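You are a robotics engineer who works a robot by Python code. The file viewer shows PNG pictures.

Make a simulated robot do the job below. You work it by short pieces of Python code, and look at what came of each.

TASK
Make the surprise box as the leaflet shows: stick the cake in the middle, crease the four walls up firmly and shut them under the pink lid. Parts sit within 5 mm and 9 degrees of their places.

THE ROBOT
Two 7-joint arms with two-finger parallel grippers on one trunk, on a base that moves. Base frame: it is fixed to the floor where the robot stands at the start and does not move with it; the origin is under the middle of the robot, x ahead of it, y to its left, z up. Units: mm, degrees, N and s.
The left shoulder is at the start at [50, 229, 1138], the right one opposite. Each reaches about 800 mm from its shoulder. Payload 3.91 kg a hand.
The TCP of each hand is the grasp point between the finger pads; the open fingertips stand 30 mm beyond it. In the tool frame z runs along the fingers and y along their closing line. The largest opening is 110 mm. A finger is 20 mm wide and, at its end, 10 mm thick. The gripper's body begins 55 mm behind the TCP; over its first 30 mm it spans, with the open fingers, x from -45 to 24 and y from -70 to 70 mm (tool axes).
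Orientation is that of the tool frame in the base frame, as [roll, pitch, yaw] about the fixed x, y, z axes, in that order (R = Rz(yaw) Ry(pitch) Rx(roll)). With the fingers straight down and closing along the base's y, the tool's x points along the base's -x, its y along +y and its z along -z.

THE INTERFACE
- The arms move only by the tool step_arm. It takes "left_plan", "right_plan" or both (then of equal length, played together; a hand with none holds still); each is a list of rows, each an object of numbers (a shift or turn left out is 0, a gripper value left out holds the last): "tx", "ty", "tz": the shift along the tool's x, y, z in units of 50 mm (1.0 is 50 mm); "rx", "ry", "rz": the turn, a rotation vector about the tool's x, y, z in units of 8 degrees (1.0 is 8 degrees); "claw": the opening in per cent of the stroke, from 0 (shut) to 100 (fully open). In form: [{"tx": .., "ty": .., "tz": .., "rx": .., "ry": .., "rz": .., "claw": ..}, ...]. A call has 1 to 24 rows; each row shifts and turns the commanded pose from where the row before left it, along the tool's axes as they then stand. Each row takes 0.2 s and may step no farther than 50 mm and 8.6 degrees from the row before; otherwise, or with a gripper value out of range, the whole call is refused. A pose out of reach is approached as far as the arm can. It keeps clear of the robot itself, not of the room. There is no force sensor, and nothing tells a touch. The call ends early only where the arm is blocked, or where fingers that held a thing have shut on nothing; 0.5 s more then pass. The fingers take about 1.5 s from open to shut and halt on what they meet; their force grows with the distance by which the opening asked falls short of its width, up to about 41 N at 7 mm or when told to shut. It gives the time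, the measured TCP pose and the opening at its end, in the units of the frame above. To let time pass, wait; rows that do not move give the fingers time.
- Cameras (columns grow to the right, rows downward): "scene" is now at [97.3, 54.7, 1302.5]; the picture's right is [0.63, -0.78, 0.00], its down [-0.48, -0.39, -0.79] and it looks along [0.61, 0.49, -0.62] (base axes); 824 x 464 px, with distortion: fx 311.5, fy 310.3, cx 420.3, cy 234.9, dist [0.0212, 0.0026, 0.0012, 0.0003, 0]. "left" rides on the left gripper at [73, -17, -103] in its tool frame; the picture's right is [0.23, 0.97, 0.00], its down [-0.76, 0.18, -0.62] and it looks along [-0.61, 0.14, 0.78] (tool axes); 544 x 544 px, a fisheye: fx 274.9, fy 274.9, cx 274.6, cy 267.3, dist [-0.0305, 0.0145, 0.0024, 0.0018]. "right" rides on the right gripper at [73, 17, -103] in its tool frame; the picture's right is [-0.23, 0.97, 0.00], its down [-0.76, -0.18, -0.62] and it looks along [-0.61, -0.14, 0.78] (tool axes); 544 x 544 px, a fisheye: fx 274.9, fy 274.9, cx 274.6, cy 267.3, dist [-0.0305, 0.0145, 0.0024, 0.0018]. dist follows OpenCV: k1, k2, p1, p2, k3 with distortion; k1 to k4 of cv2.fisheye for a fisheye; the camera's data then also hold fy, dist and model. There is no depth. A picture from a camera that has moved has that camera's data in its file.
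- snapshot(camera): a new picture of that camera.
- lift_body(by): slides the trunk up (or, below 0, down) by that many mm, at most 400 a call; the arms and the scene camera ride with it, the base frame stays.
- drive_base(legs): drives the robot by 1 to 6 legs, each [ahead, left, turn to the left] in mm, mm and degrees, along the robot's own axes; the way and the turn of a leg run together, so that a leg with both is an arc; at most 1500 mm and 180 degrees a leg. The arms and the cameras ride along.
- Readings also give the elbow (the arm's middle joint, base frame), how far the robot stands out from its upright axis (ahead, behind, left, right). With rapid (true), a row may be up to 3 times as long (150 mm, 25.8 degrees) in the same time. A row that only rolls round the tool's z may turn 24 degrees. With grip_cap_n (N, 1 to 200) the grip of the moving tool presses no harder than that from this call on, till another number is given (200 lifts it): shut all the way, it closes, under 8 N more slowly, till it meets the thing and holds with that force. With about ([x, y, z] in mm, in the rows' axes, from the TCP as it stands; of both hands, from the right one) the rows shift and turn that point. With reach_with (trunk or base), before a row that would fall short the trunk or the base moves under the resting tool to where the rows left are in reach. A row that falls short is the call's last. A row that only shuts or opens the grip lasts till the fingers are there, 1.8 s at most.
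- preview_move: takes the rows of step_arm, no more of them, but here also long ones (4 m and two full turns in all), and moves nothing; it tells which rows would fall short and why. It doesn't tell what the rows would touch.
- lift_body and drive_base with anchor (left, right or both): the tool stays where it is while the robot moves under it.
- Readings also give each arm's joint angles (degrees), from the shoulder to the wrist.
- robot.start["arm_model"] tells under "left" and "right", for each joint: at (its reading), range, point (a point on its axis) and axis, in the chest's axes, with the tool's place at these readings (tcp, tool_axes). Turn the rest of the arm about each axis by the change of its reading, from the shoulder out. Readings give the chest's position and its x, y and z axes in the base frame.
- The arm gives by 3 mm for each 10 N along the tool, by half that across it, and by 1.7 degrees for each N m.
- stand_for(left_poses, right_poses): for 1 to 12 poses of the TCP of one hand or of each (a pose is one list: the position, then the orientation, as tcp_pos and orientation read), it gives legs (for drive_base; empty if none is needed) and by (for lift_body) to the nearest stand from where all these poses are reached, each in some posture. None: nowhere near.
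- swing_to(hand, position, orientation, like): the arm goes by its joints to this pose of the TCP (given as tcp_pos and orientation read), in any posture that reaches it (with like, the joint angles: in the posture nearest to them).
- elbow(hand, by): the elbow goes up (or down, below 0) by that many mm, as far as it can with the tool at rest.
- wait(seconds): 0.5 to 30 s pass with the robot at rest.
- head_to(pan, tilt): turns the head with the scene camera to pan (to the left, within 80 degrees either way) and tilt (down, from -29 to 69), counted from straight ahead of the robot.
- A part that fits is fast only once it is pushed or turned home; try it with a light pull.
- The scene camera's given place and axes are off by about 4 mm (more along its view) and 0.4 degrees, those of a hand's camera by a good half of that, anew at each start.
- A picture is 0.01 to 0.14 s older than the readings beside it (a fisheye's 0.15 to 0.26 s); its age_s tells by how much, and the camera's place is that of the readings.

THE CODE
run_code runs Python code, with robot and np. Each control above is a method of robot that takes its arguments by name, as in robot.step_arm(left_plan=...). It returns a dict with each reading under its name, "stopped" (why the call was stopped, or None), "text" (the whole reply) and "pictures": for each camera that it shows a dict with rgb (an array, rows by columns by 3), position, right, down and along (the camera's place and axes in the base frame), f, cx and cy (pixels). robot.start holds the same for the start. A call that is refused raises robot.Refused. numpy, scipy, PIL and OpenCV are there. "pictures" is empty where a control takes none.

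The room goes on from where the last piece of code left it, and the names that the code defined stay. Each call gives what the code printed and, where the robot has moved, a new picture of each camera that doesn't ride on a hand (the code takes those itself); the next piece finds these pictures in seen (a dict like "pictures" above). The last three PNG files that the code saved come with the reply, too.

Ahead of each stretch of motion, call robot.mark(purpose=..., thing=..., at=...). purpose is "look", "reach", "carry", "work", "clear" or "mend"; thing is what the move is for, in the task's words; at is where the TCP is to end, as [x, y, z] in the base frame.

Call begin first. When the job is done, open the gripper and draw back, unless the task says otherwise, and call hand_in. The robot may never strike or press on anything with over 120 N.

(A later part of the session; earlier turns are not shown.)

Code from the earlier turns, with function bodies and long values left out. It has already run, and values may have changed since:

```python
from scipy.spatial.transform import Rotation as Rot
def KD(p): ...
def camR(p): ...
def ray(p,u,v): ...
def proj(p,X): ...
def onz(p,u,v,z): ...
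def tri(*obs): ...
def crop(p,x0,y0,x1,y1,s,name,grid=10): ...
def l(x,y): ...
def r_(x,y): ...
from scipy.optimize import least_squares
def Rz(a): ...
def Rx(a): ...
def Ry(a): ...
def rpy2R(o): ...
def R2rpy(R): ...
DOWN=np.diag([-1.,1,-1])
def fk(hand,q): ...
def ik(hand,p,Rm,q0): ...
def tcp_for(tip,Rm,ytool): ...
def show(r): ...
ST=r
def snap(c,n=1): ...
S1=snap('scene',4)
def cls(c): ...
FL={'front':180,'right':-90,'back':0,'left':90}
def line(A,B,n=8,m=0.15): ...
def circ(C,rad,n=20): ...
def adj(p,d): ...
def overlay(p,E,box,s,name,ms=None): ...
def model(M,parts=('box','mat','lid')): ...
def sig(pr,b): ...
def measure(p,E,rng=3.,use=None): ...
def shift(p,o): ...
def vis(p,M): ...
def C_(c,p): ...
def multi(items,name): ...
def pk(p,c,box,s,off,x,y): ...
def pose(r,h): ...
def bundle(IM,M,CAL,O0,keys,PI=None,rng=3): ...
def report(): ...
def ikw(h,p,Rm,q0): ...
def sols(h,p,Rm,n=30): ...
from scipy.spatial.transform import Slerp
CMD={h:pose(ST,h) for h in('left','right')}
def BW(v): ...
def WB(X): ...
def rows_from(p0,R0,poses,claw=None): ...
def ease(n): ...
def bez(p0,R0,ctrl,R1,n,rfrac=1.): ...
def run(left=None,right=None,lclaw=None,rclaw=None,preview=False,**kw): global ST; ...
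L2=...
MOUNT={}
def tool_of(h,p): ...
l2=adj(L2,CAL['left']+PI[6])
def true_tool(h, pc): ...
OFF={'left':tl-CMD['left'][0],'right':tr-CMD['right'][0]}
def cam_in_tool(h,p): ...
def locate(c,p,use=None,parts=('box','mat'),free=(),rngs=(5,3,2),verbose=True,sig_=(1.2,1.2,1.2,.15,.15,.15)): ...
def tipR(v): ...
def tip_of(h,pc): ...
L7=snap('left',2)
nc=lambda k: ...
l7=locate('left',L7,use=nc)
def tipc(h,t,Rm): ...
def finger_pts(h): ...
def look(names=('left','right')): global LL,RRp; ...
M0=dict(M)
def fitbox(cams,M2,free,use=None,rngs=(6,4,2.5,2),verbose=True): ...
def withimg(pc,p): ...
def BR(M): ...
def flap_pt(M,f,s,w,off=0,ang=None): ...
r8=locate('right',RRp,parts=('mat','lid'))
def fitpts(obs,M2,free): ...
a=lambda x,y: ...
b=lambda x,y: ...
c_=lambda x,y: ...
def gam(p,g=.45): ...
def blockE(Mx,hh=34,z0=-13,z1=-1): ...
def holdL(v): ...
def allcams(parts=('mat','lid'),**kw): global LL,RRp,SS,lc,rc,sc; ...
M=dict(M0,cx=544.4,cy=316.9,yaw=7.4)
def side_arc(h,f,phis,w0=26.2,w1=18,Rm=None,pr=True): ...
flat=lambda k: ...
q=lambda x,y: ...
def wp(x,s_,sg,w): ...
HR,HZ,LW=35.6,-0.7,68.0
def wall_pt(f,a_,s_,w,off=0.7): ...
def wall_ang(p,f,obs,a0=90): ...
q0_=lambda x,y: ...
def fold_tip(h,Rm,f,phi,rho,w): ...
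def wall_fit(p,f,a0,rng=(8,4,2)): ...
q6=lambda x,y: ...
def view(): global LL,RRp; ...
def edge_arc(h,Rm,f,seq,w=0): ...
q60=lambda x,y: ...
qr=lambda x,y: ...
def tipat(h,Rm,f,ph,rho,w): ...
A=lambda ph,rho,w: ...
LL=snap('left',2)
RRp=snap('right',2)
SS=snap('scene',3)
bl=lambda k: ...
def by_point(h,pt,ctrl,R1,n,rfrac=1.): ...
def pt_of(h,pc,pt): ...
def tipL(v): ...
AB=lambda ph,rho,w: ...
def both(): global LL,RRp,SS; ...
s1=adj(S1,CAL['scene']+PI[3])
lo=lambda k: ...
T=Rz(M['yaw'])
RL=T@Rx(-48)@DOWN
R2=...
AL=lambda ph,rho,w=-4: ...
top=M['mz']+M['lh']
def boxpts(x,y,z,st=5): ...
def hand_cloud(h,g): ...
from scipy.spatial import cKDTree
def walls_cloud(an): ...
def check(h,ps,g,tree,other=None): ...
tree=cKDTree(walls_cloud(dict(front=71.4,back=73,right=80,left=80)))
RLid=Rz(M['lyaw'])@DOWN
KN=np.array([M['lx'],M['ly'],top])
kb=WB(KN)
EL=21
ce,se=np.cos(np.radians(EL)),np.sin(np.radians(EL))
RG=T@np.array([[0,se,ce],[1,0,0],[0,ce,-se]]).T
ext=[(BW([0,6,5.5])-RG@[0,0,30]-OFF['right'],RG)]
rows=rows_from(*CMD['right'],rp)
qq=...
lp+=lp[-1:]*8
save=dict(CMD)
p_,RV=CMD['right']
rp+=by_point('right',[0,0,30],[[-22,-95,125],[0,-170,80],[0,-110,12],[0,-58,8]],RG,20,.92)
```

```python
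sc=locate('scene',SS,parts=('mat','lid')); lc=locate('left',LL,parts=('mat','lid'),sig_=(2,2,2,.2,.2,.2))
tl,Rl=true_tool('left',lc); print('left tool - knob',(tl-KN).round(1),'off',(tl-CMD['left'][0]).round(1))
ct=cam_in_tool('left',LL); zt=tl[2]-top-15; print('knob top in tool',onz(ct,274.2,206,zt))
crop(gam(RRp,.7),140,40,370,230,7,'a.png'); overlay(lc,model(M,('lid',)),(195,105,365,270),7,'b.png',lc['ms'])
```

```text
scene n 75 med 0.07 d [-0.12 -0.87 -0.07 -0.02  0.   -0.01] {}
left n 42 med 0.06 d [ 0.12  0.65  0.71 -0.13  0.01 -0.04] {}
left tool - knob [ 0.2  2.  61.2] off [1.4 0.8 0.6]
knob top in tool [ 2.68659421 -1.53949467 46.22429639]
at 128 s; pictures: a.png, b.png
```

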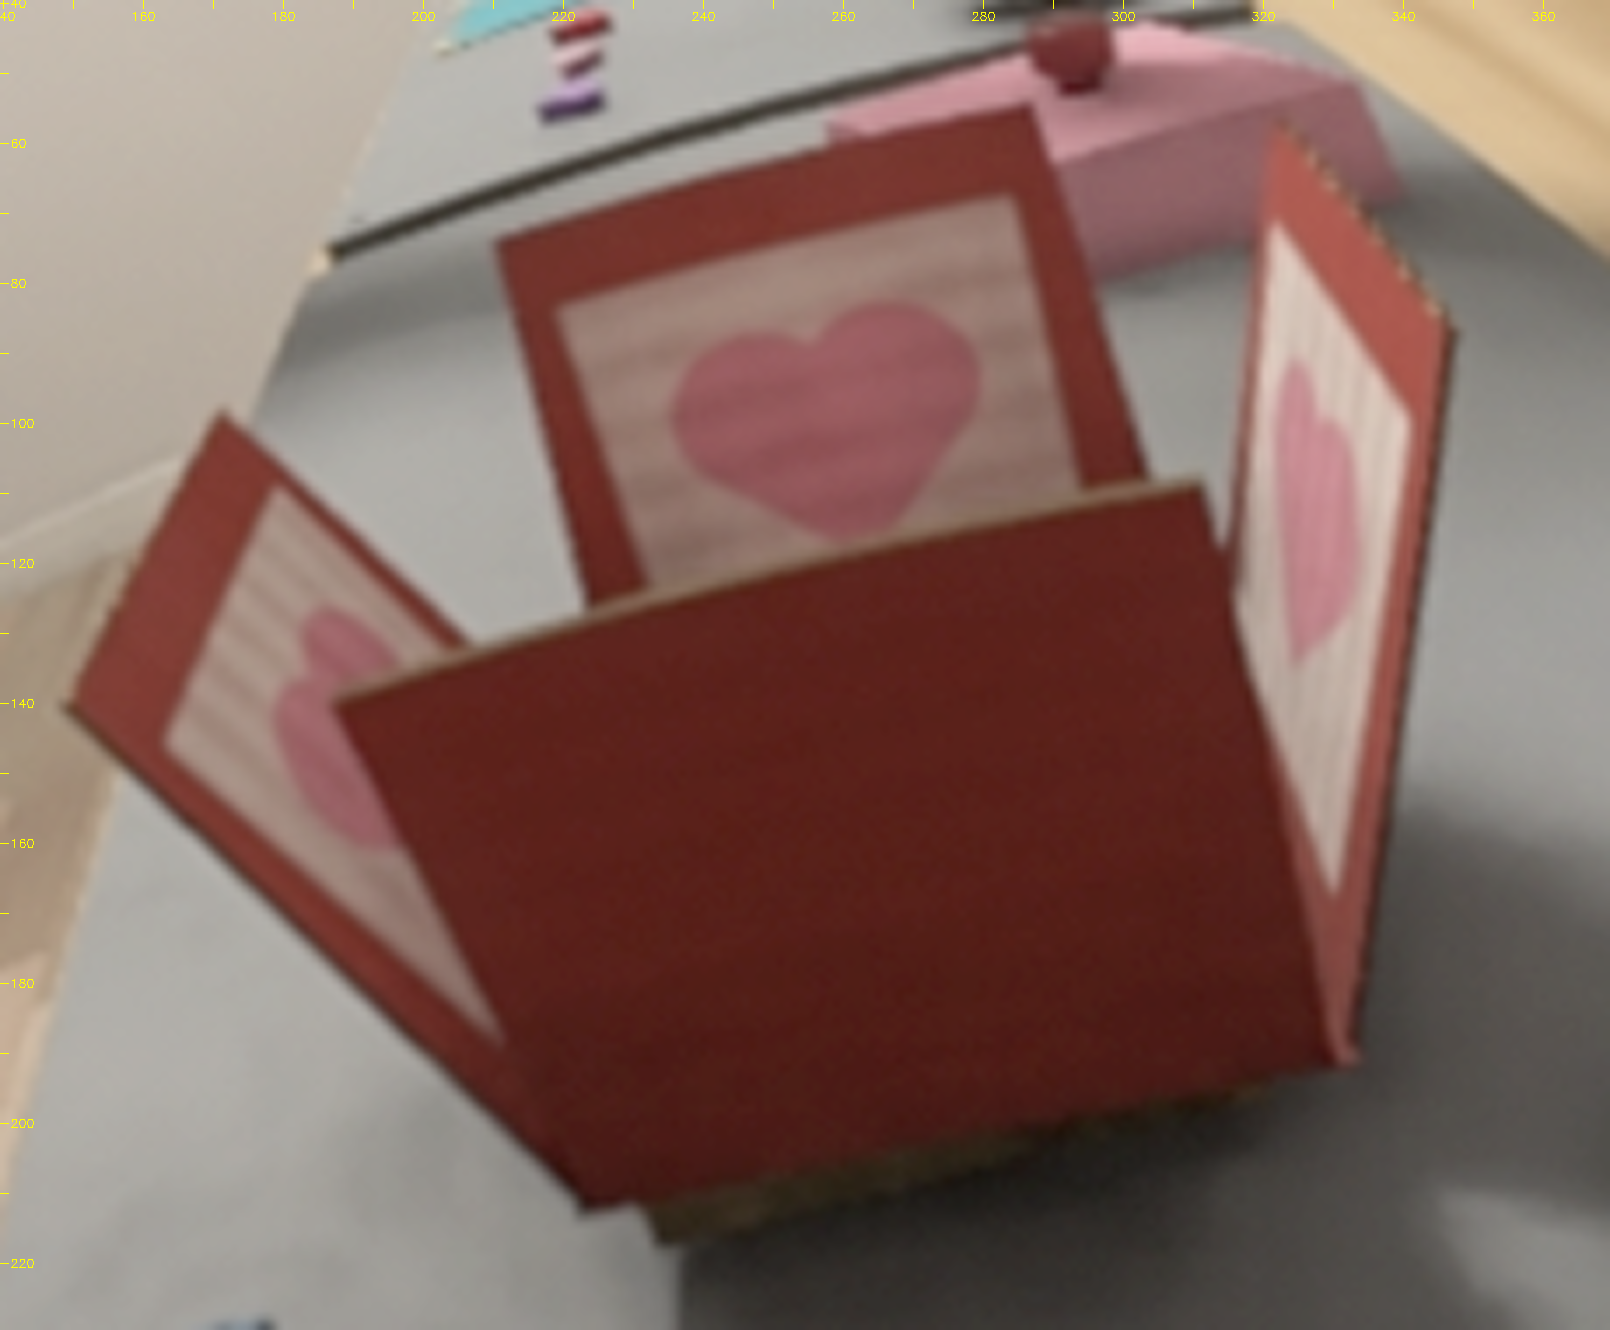

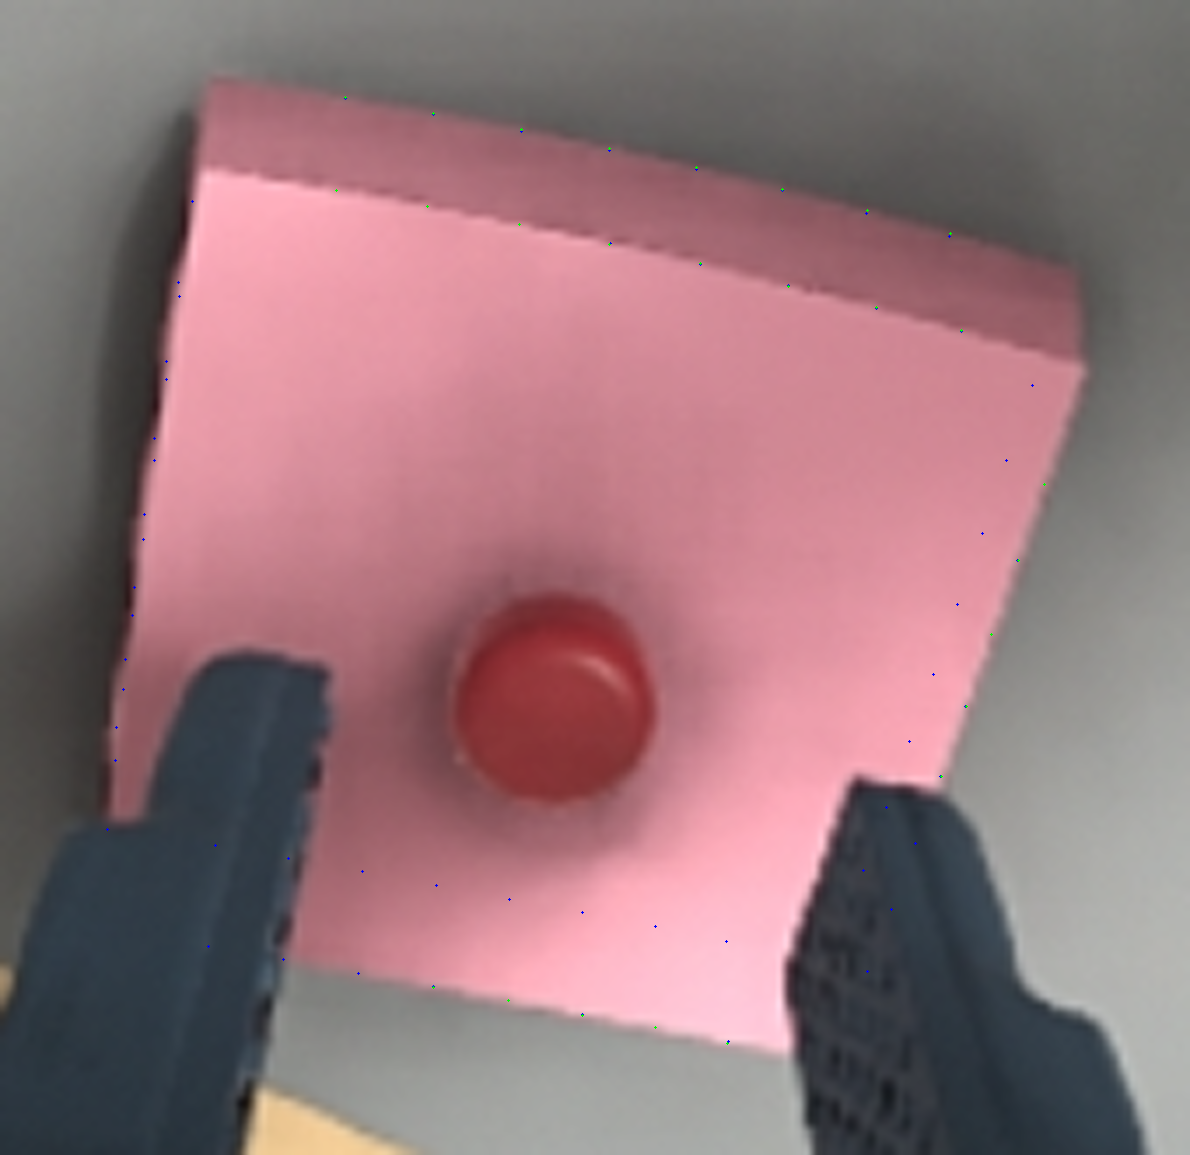

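```python
def wpt(G,f,s_,w,off):
    a_=np.radians(G['a_'+f]); return np.array([G['cx'],G['cy'],G['cz']])+BR(G)@Rz(FL[f])@np.array([G['HR']+s_*np.cos(a_)+off*np.sin(a_),w,HZ+s_*np.sin(a_)-off*np.cos(a_)])
def top_c(f,sg,off=0): return lambda G:wpt(G,f,G['LW'],sg*G['tw'],off)
def pan_c(f,sg,hi): return lambda G:wpt(G,f,(M0['s1'] if hi else M0['s0'])+M0['h']-G['HR'],sg*G['pw'],-.7)
def base_c(sx,sy,z=-1.4): return lambda G:np.array([G['cx'],G['cy'],G['cz']])+BR(G)@np.array([sx*G['HR'],sy*G['HR'],z])
def block_c(sx,sy): return lambda G:np.array([M0['cx'],M0['cy'],M0['cz']])+Rz(M0['yaw'])@np.array([sx*31,sy*31,-13])
def joint_fit(G,free,cams,obs,pri={},csig=None):
    names=list(cams); csig=csig or {}
    def res(x,det=False):
        G2=dict(G); G2.update(zip(free,x)); D=x[len(free):].reshape(-1,6); C={n:adj(cams[n],D[i]) for i,n in enumerate(names)}
        e=np.array([proj(C[n],fn(G2))[0]-uv for n,fn,uv in obs])
        if det: return G2,C,D,e
        w=np.array([[.3 if n=='s' else .6] for n,_,_ in obs])
        return np.r_[(e/w).ravel(),np.concatenate([D[i]/csig.get(n,[1.5,1.5,1.5,.25,.25,.25]) for i,n in enumerate(names)]),[(G2[k]-m)/s_ for k,(m,s_) in pri.items()]]
    s=least_squares(res,np.r_[[G[k] for k in free],np.zeros(6*len(names))],loss='soft_l1'); G2,C,D,e=res(s.x,True)
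    sd=np.sqrt(np.diag(np.linalg.pinv(s.jac.T@s.jac)))
    print({k:(round(float(G2[k]),1),round(float(sd[i]),1)) for i,k in enumerate(free)}); print('cam d',D.round(2).tolist()); print('res',np.linalg.norm(e,axis=1).round(1)); return G2,C
qs=lambda x,y:np.array([320+x/11-.5,225+y/11-.5]); qr=lambda x,y:np.array([140+x/7-.5,40+y/7-.5])
obs=[('s',top_c('back',1),qs(604,168)),('s',top_c('back',-1),qs(957,166)),('s',top_c('left',-1),qs(468,258)),('s',top_c('left',1),qs(416,541)),('s',top_c('right',1),qs(1075,252)),('s',top_c('right',-1),qs(1079,528)),
 ('s',top_c('front',-1),qs(535,698)),('s',top_c('front',1),qs(945,698)),('s',pan_c('back',1,1),qs(636,226)),('s',pan_c('back',-1,1),qs(934,224)),('s',pan_c('back',1,0),qs(654,462)),('s',pan_c('back',-1,0),qs(940,462)),
 ('s',base_c(-1,1),qs(546,856)),('s',base_c(-1,-1),qs(1002,852)),('s',block_c(-1,1),qs(590,906)),
 ('r',top_c('left',1,-.7),qr(494,243)),('r',top_c('left',-1,-.7),qr(1032,102)),('r',top_c('right',-1,.7),qr(332,708)),('r',top_c('right',1,.7),qr(1202,486)),('r',top_c('front',1),qr(62,705)),('r',top_c('front',-1,-.7),qr(221,408)),
 ('r',top_c('back',-1),qr(1453,328)),('r',top_c('back',1),qr(1276,118)),('r',pan_c('left',1,1),qr(553,308)),('r',pan_c('left',-1,1),qr(1013,191)),('r',pan_c('back',1,1),qr(1273,218)),('r',pan_c('back',-1,1),qr(1412,415)),('r',pan_c('back',-1,0),qr(1335,905)),
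 ('r',pan_c('front',1,1),qr(162,745)),('r',pan_c('front',-1,1),qr(275,483)),('r',base_c(-1,-1),qr(578,1219)),('r',base_c(1,-1),qr(1361,1066)),('r',block_c(-1,-1),qr(658,1250))]
G=dict(M,HR=35.6,LW=68,a_front=71.4,a_back=73,a_left=77,a_right=80)
tight=[.3,.3,.3,.03,.03,.03]
G,C=joint_fit(G,['cx','cy','yaw','a_front','a_back','a_left','a_right','HR','LW','tw'],{'s':sc,'r':C_('right',RRp)},obs,{'HR':(35.6,.7),'LW':(68,.7),'tw':(28.9,.2)},{'s':tight})
M.update(cx=G['cx'],cy=G['cy'],yaw=G['yaw']); pt_of('right',C['r'],[0,0,30])
```

```text
{'cx': (547.3, 0.5), 'cy': (316.9, 0.3), 'yaw': (8.4, 0.2), 'a_front': (72.0, 0.3), 'a_back': (78.1, 0.3), 'a_left': (79.5, 0.4), 'a_right': (79.9, 0.3), 'HR': (36.2, 0.2), 'LW': (67.7, 0.3), 'tw': (28.7, 0.2)}
cam d [[0.08, 0.21, 0.04, -0.02, 0.01, -0.0], [0.2, 0.53, 0.16, -0.03, -0.01, -0.03]]
res [0.4 0.3 0.5 0.3 0.5 0.3 0.2 0.3 0.1 0.2 0.1 0.2 0.1 0.4 0.2 0.8 0.2 0.8
 0.6 0.4 0.1 0.1 0.5 0.6 0.4 0.2 0.7 1.6 0.5 0.5 0.6 0.9 0.6]
right cam [ -1.5 -58.7   7.3] reading [ -1.2 -56.7   7.2] cmd+off [  0.1 -57.8   8. ]
at 128 s; pictures: none, as the robot has not moved
```

```python
HR=36.1; T=Rz(M['yaw']); RG=T@np.array([[0,se,ce],[1,0,0],[0,ce,-se]]).T
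OFF['right']=OFF['right']+T@np.array([-1.5,-.3,-.7]); OFF['left']=np.array([2.1,1.1,.5])
rp=by_point('right',[0,0,30],[[0,6,5.5]],RG,7); rp+=rp[-1:]*4
g=KN+[0,0,32.5]-OFF['left']; lp=bez(*CMD['left'],[g+[0,0,12],g],RLid,7); lp+=lp[-1:]*4
robot.mark(purpose='reach',thing='box walls and pink lid',at=rp[-1][0].tolist())
run(lp,rp,[36]*5+[32,28,24,21,21,21],[100]*7+[92,83,76,72])
run(lp[-1:],rp[-1:],0,0,grip_cap_n=9); both()
```

```text
stopped None t 135.9 chest [79.5, 202.5, 1137.4]
left [560.  561.3 888.9] [179.9, 0.0, -149.6] box [ 48.3 239.9  43.1] err [ 0.2 -0.6 -1.8] [ 0.09  0.05 -0.14] gap 23.3 [65.9, 36.1, -60.8, 77.3, 67.7, -99.1, 52.2] [279.6, 655.8, 1039.5]
right [550.8 295.4 862.2] [-179.9, -69.1, 98.3] box [  0.3 -21.7  16.4] err [-1.   0.4 -0.3] [ 0.09  0.05 -0.01] gap 77.0 [57.6, 37.7, -81.2, 87.3, -44.0, 34.9, -81.5] [430.0, -130.5, 1004.8]
stopped None t 136.7 chest [79.5, 202.5, 1137.4]
left [560.  561.3 889. ] [179.9, 0.0, -149.6] box [ 48.3 239.9  43.2] err [ 0.2 -0.6 -1.7] [ 0.09  0.05 -0.14] gap 16.8 [65.9, 36.1, -60.8, 77.3, 67.7, -99.1, 52.2] [279.6, 655.8, 1039.5]
right [550.8 295.4 862.3] [-179.9, -69.1, 98.5] box [  0.3 -21.7  16.5] err [-1.   0.4 -0.2] [0.09 0.05 0.19] gap 72.3 [57.6, 37.7, -81.3, 87.4, -44.0, 34.9, -81.5] [430.0, -130.5, 1004.8]
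at 137 s; pictures: scene, a.png, c.png
```

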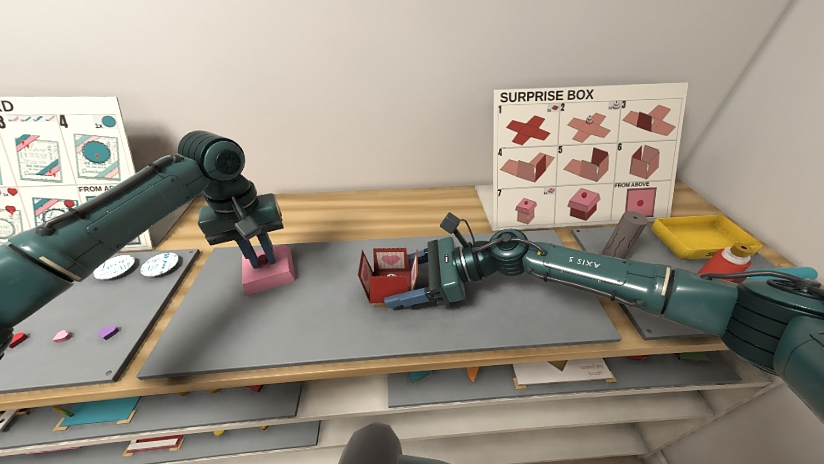

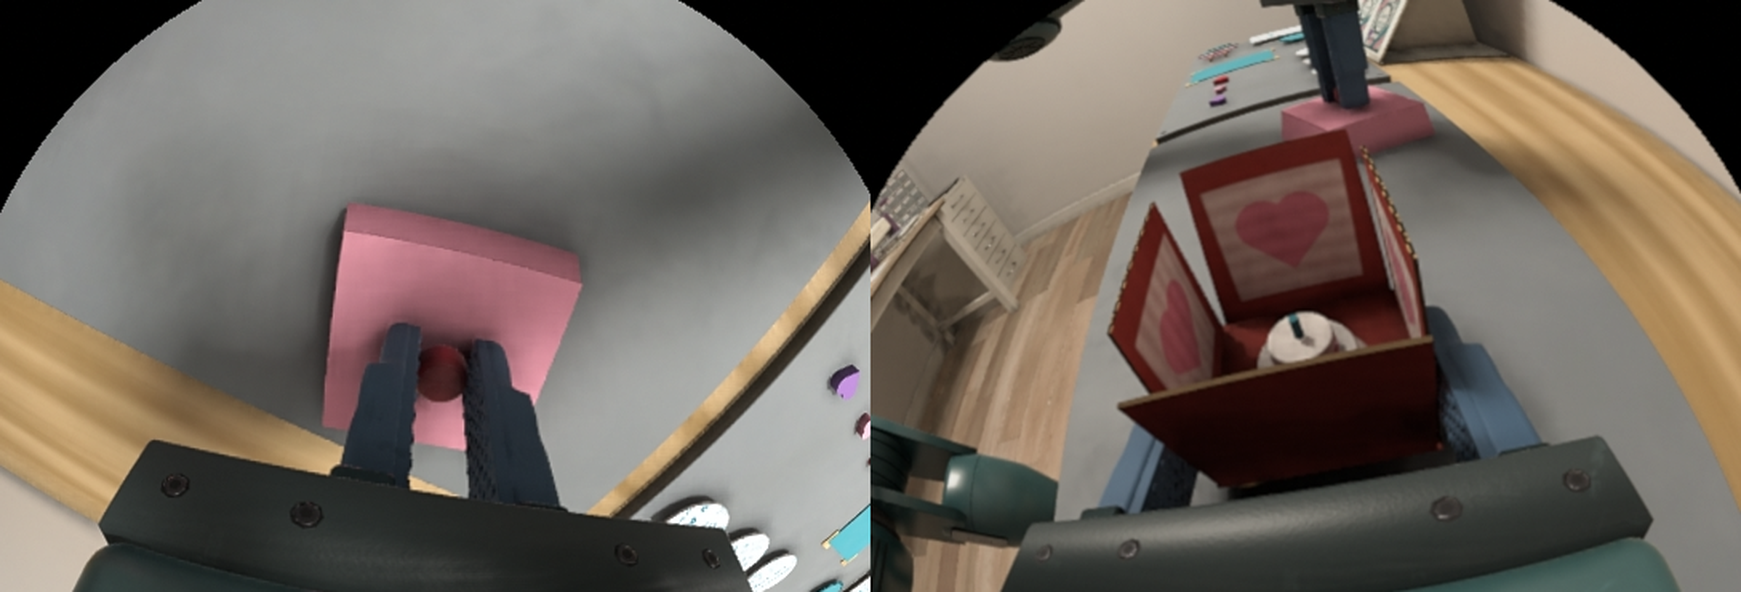

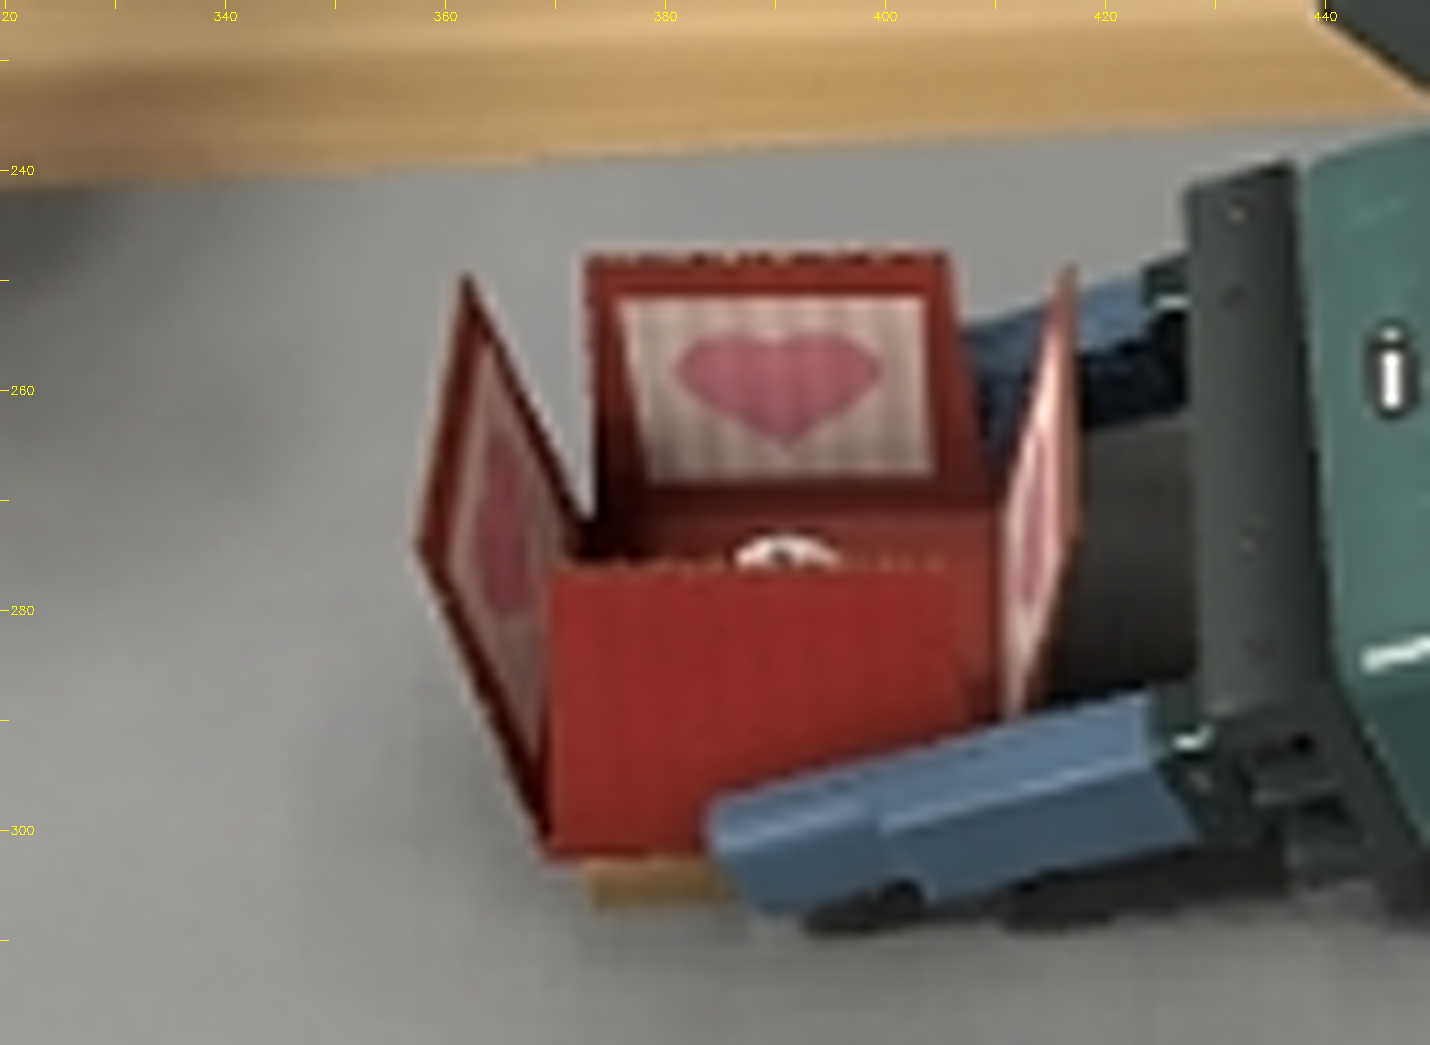

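```python
lc=locate('left',LL,parts=('lid',),sig_=(3,3,3,.3,.3,.3)); tl,Rl=true_tool('left',lc)
LID_T=Rl.T@(KN-tl); LID_R=Rl.T@Rz(M['lyaw']); print('lid in tool',LID_T.round(1),np.degrees(Rot.from_matrix(LID_R@DOWN).as_rotvec()).round(1)); Lgrip=LL
sc=locate('scene',SS,parts=('mat',))
obs=[('s',top_c('left',-1),qs(465,266)),('s',top_c('left',1),qs(413,548)),('s',top_c('right',1),qs(1071,260)),('s',top_c('right',-1),qs(1076,535)),('s',top_c('back',1),qs(584,256)),('s',top_c('back',-1),qs(948,255)),('s',top_c('front',-1),qs(550,566)),('s',base_c(-1,1),qs(545,862)),('s',block_c(-1,1),qs(590,910))]
G,C=joint_fit(dict(G,a_front=90,a_back=90),['cx','cy','yaw','a_front','a_back'],{'s':sc},obs,{'a_front':(90,1),'a_back':(90,1)},{'s':tight})
c1=np.array([G['cx'],G['cy'],0]); c0=np.array([M0['cx'],M0['cy'],0]); dy=M0['yaw']-G['yaw']; p_,R_=CMD['right']
n=15
rp=[(c1+(c0-c1)*u+Rz(dy*u)@(p_-c1),Rz(dy*u)@R_) for u in np.r_[ease(6),[1]*(n-6)]]
M.update(cx=M0['cx'],cy=M0['cy'],yaw=M0['yaw']); T=Rz(M['yaw'])
HOOK=np.array([0,42.2,-26.5])
def lid_pose(v,al,pt=HOOK):
    Rlid=T@Rx(-al); Rt=Rlid@LID_R.T; return BW(v)-Rlid@pt-Rt@LID_T-OFF['left'],Rt
e_,Re=lid_pose([0,54,79],10); p_,R_=CMD['left']
lp=bez(p_,R_,[p_+[0,0,120],e_+T@np.array([0,50,45]),e_],Re,n)
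sp=Slerp([0,1],Rot.from_matrix([R_,Re])); lp=[(p,sp(min(1,u)).as_matrix()) for (p,_),u in zip(lp,np.r_[0,ease(n-2),1])]
for p,Rm in lp: print([WB(p+OFF['left']+Rm@(LID_T+LID_R@np.array([0,sy*43.5,-26.5]))).round().tolist() for sy in(1,-1)])
pv=robot.preview_move(left_plan=rows_from(*CMD['left'],lp+[lid_pose([0,31,60],10),lid_pose([0,31,60],0),lid_pose([0,42,41],0)]),right_plan=rows_from(*CMD['right'],rp+rp[-1:]*3))['text']; print(pv)
check('left',[lid_pose([0,31,60],10),lid_pose([0,31,60],0),lid_pose([0,42,41],0)],17,tree,('right',rp[-1:],72))
if 'every row' in pv:
    robot.mark(purpose='carry',thing='pink lid',at=lid_pose([0,42.2,42],0)[0].tolist())
    run(lp,rp); both(); crop(SS,335,205,445,315,11,'c.png')
```

```text
left n 24 med 0.05 d [-0.41 -1.21  2.09 -0.11 -0.05  0.07] {}
lid in tool [-1.2 -0.4 31.3] [ 0.1  0.1 -0.3]
scene n 45 med 0.06 d [-0.14 -0.81 -0.72  0.    0.02  0.01] {}
{'cx': (548.0, 0.6), 'cy': (317.8, 0.4), 'yaw': (8.9, 0.3), 'a_front': (91.6, 0.7), 'a_back': (94.6, 0.6)}
cam d [[0.08, 0.13, 0.01, -0.01, 0.01, -0.0]]
res [0.5 0.4 0.2 0.1 0.4 0.3 0.3 0.1 0.2]
[[58.0, 277.0, -8.0], [86.0, 194.0, -8.0]]
[[58.0, 276.0, 2.0], [85.0, 193.0, 3.0]]
[[57.0, 272.0, 19.0], [83.0, 189.0, 20.0]]
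[[55.0, 263.0, 39.0], [78.0, 180.0, 42.0]]
[[50.0, 248.0, 60.0], [71.0, 163.0, 64.0]]
[[43.0, 228.0, 76.0], [61.0, 143.0, 81.0]]
[[36.0, 205.0, 88.0], [51.0, 119.0, 95.0]]
[[28.0, 180.0, 96.0], [41.0, 94.0, 104.0]]
[[21.0, 154.0, 100.0], [30.0, 69.0, 111.0]]
[[13.0, 128.0, 102.0], [20.0, 42.0, 113.0]]
[[7.0, 101.0, 99.0], [10.0, 15.0, 112.0]]
[[3.0, 80.0, 93.0], [4.0, -6.0, 107.0]]
[[1.0, 66.0, 86.0], [1.0, -20.0, 101.0]]
[[0.0, 58.0, 81.0], [0.0, -28.0, 96.0]]
[[0.0, 55.0, 79.0], [-0.0, -30.0, 94.0]]
every row is in reach
left [(40, 105, 50), (28, 101, 24), (27, 82, 23)]
stopped None t 140.0 chest [78.9, 202.8, 1136.3]
left [533.6 336.9 988.9] [-170.0, 0.0, -168.2] box [ -5.   20.8 143.1] err [-1.1 -1.6  0.4] [-0.14  0.14 -0.13] gap 16.8 [79.6, 20.9, -68.9, 91.0, 84.3, -98.0, 67.0] [343.9, 593.2, 1087.4]
right [547.3 296.1 862.1] [180.0, -69.2, 101.6] box [ -0.3 -21.9  16.3] err [-0.7  1.  -0.4] [ 0.2   0.04 -0.13] gap 72.3 [57.8, 36.9, -80.7, 85.9, -43.5, 38.7, -83.1] [429.8, -123.1, 1001.5]
at 140 s; pictures: scene, a.png, c.png
```

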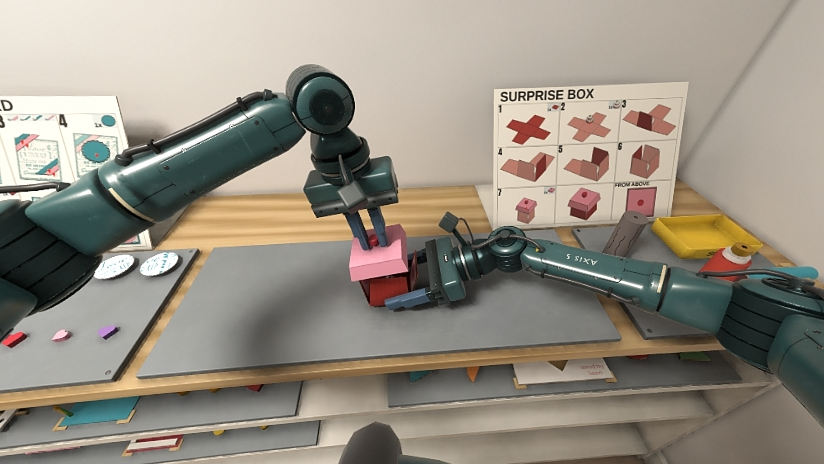

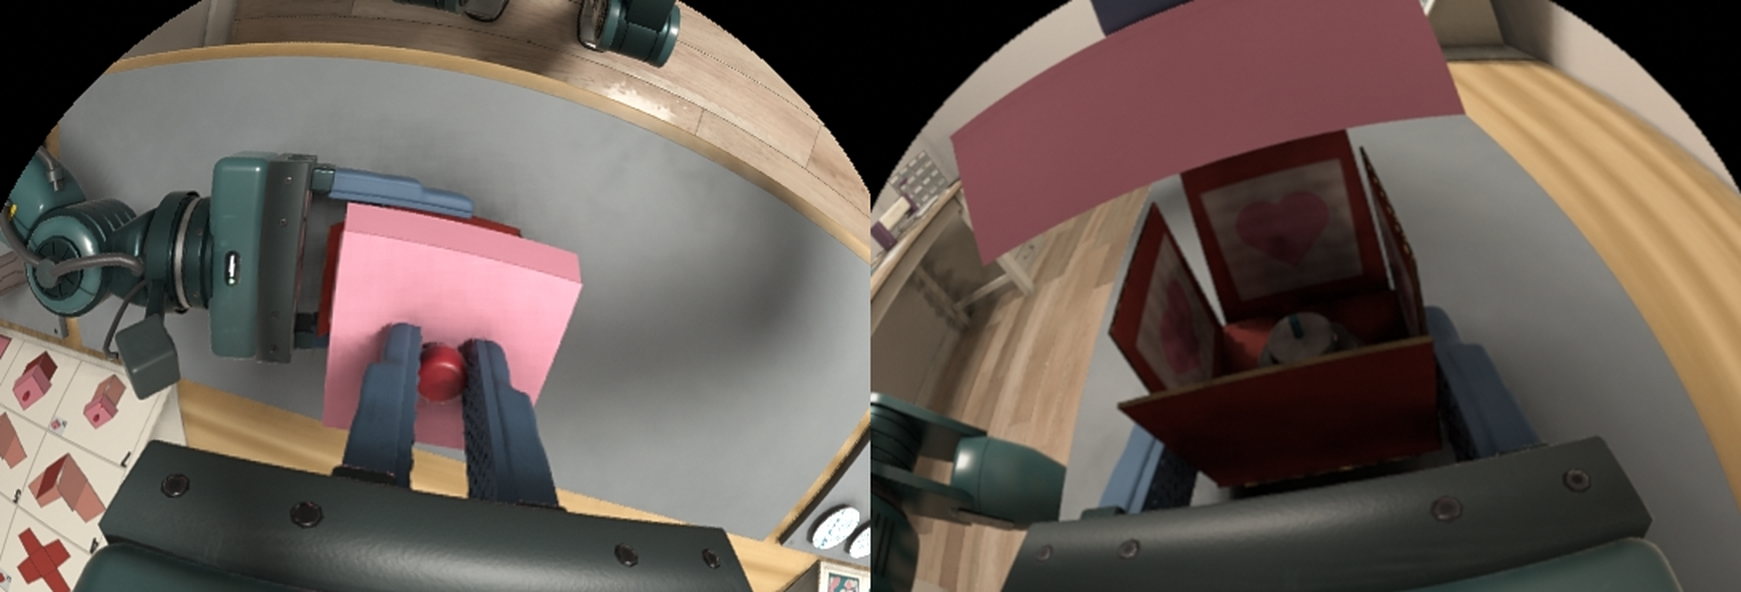

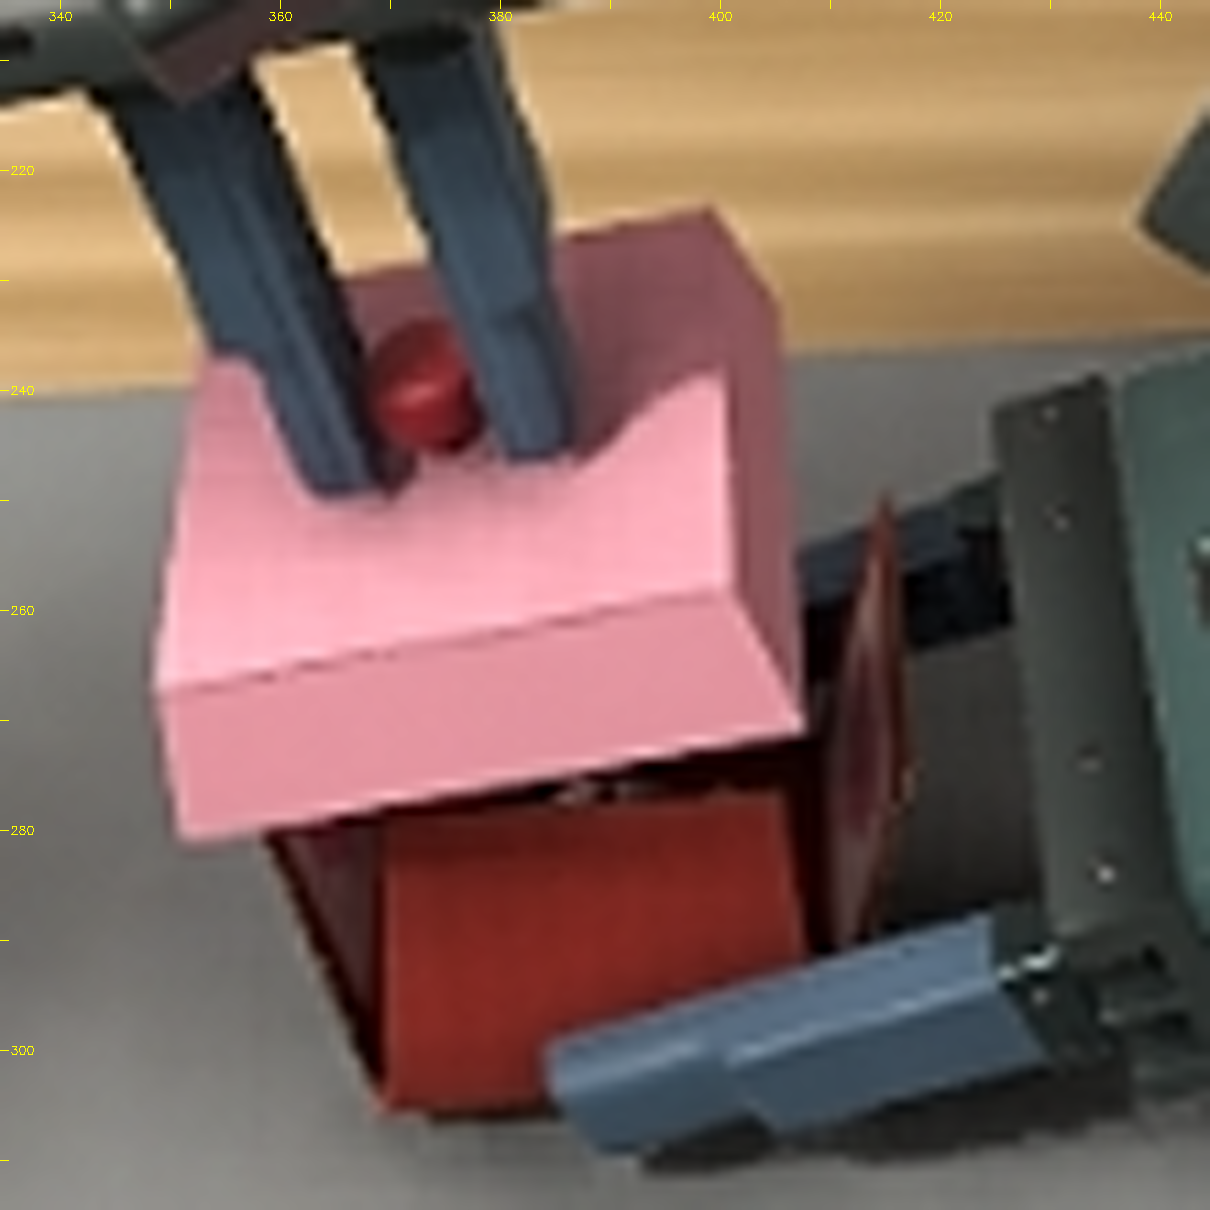

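```python
crop(gam(RRp,.6),30,0,390,320,5,'a.png'); crop(gam(LL,.8),180,100,380,290,7,'b.png')
```

```text
at 140 s; pictures: a.png, b.png
```

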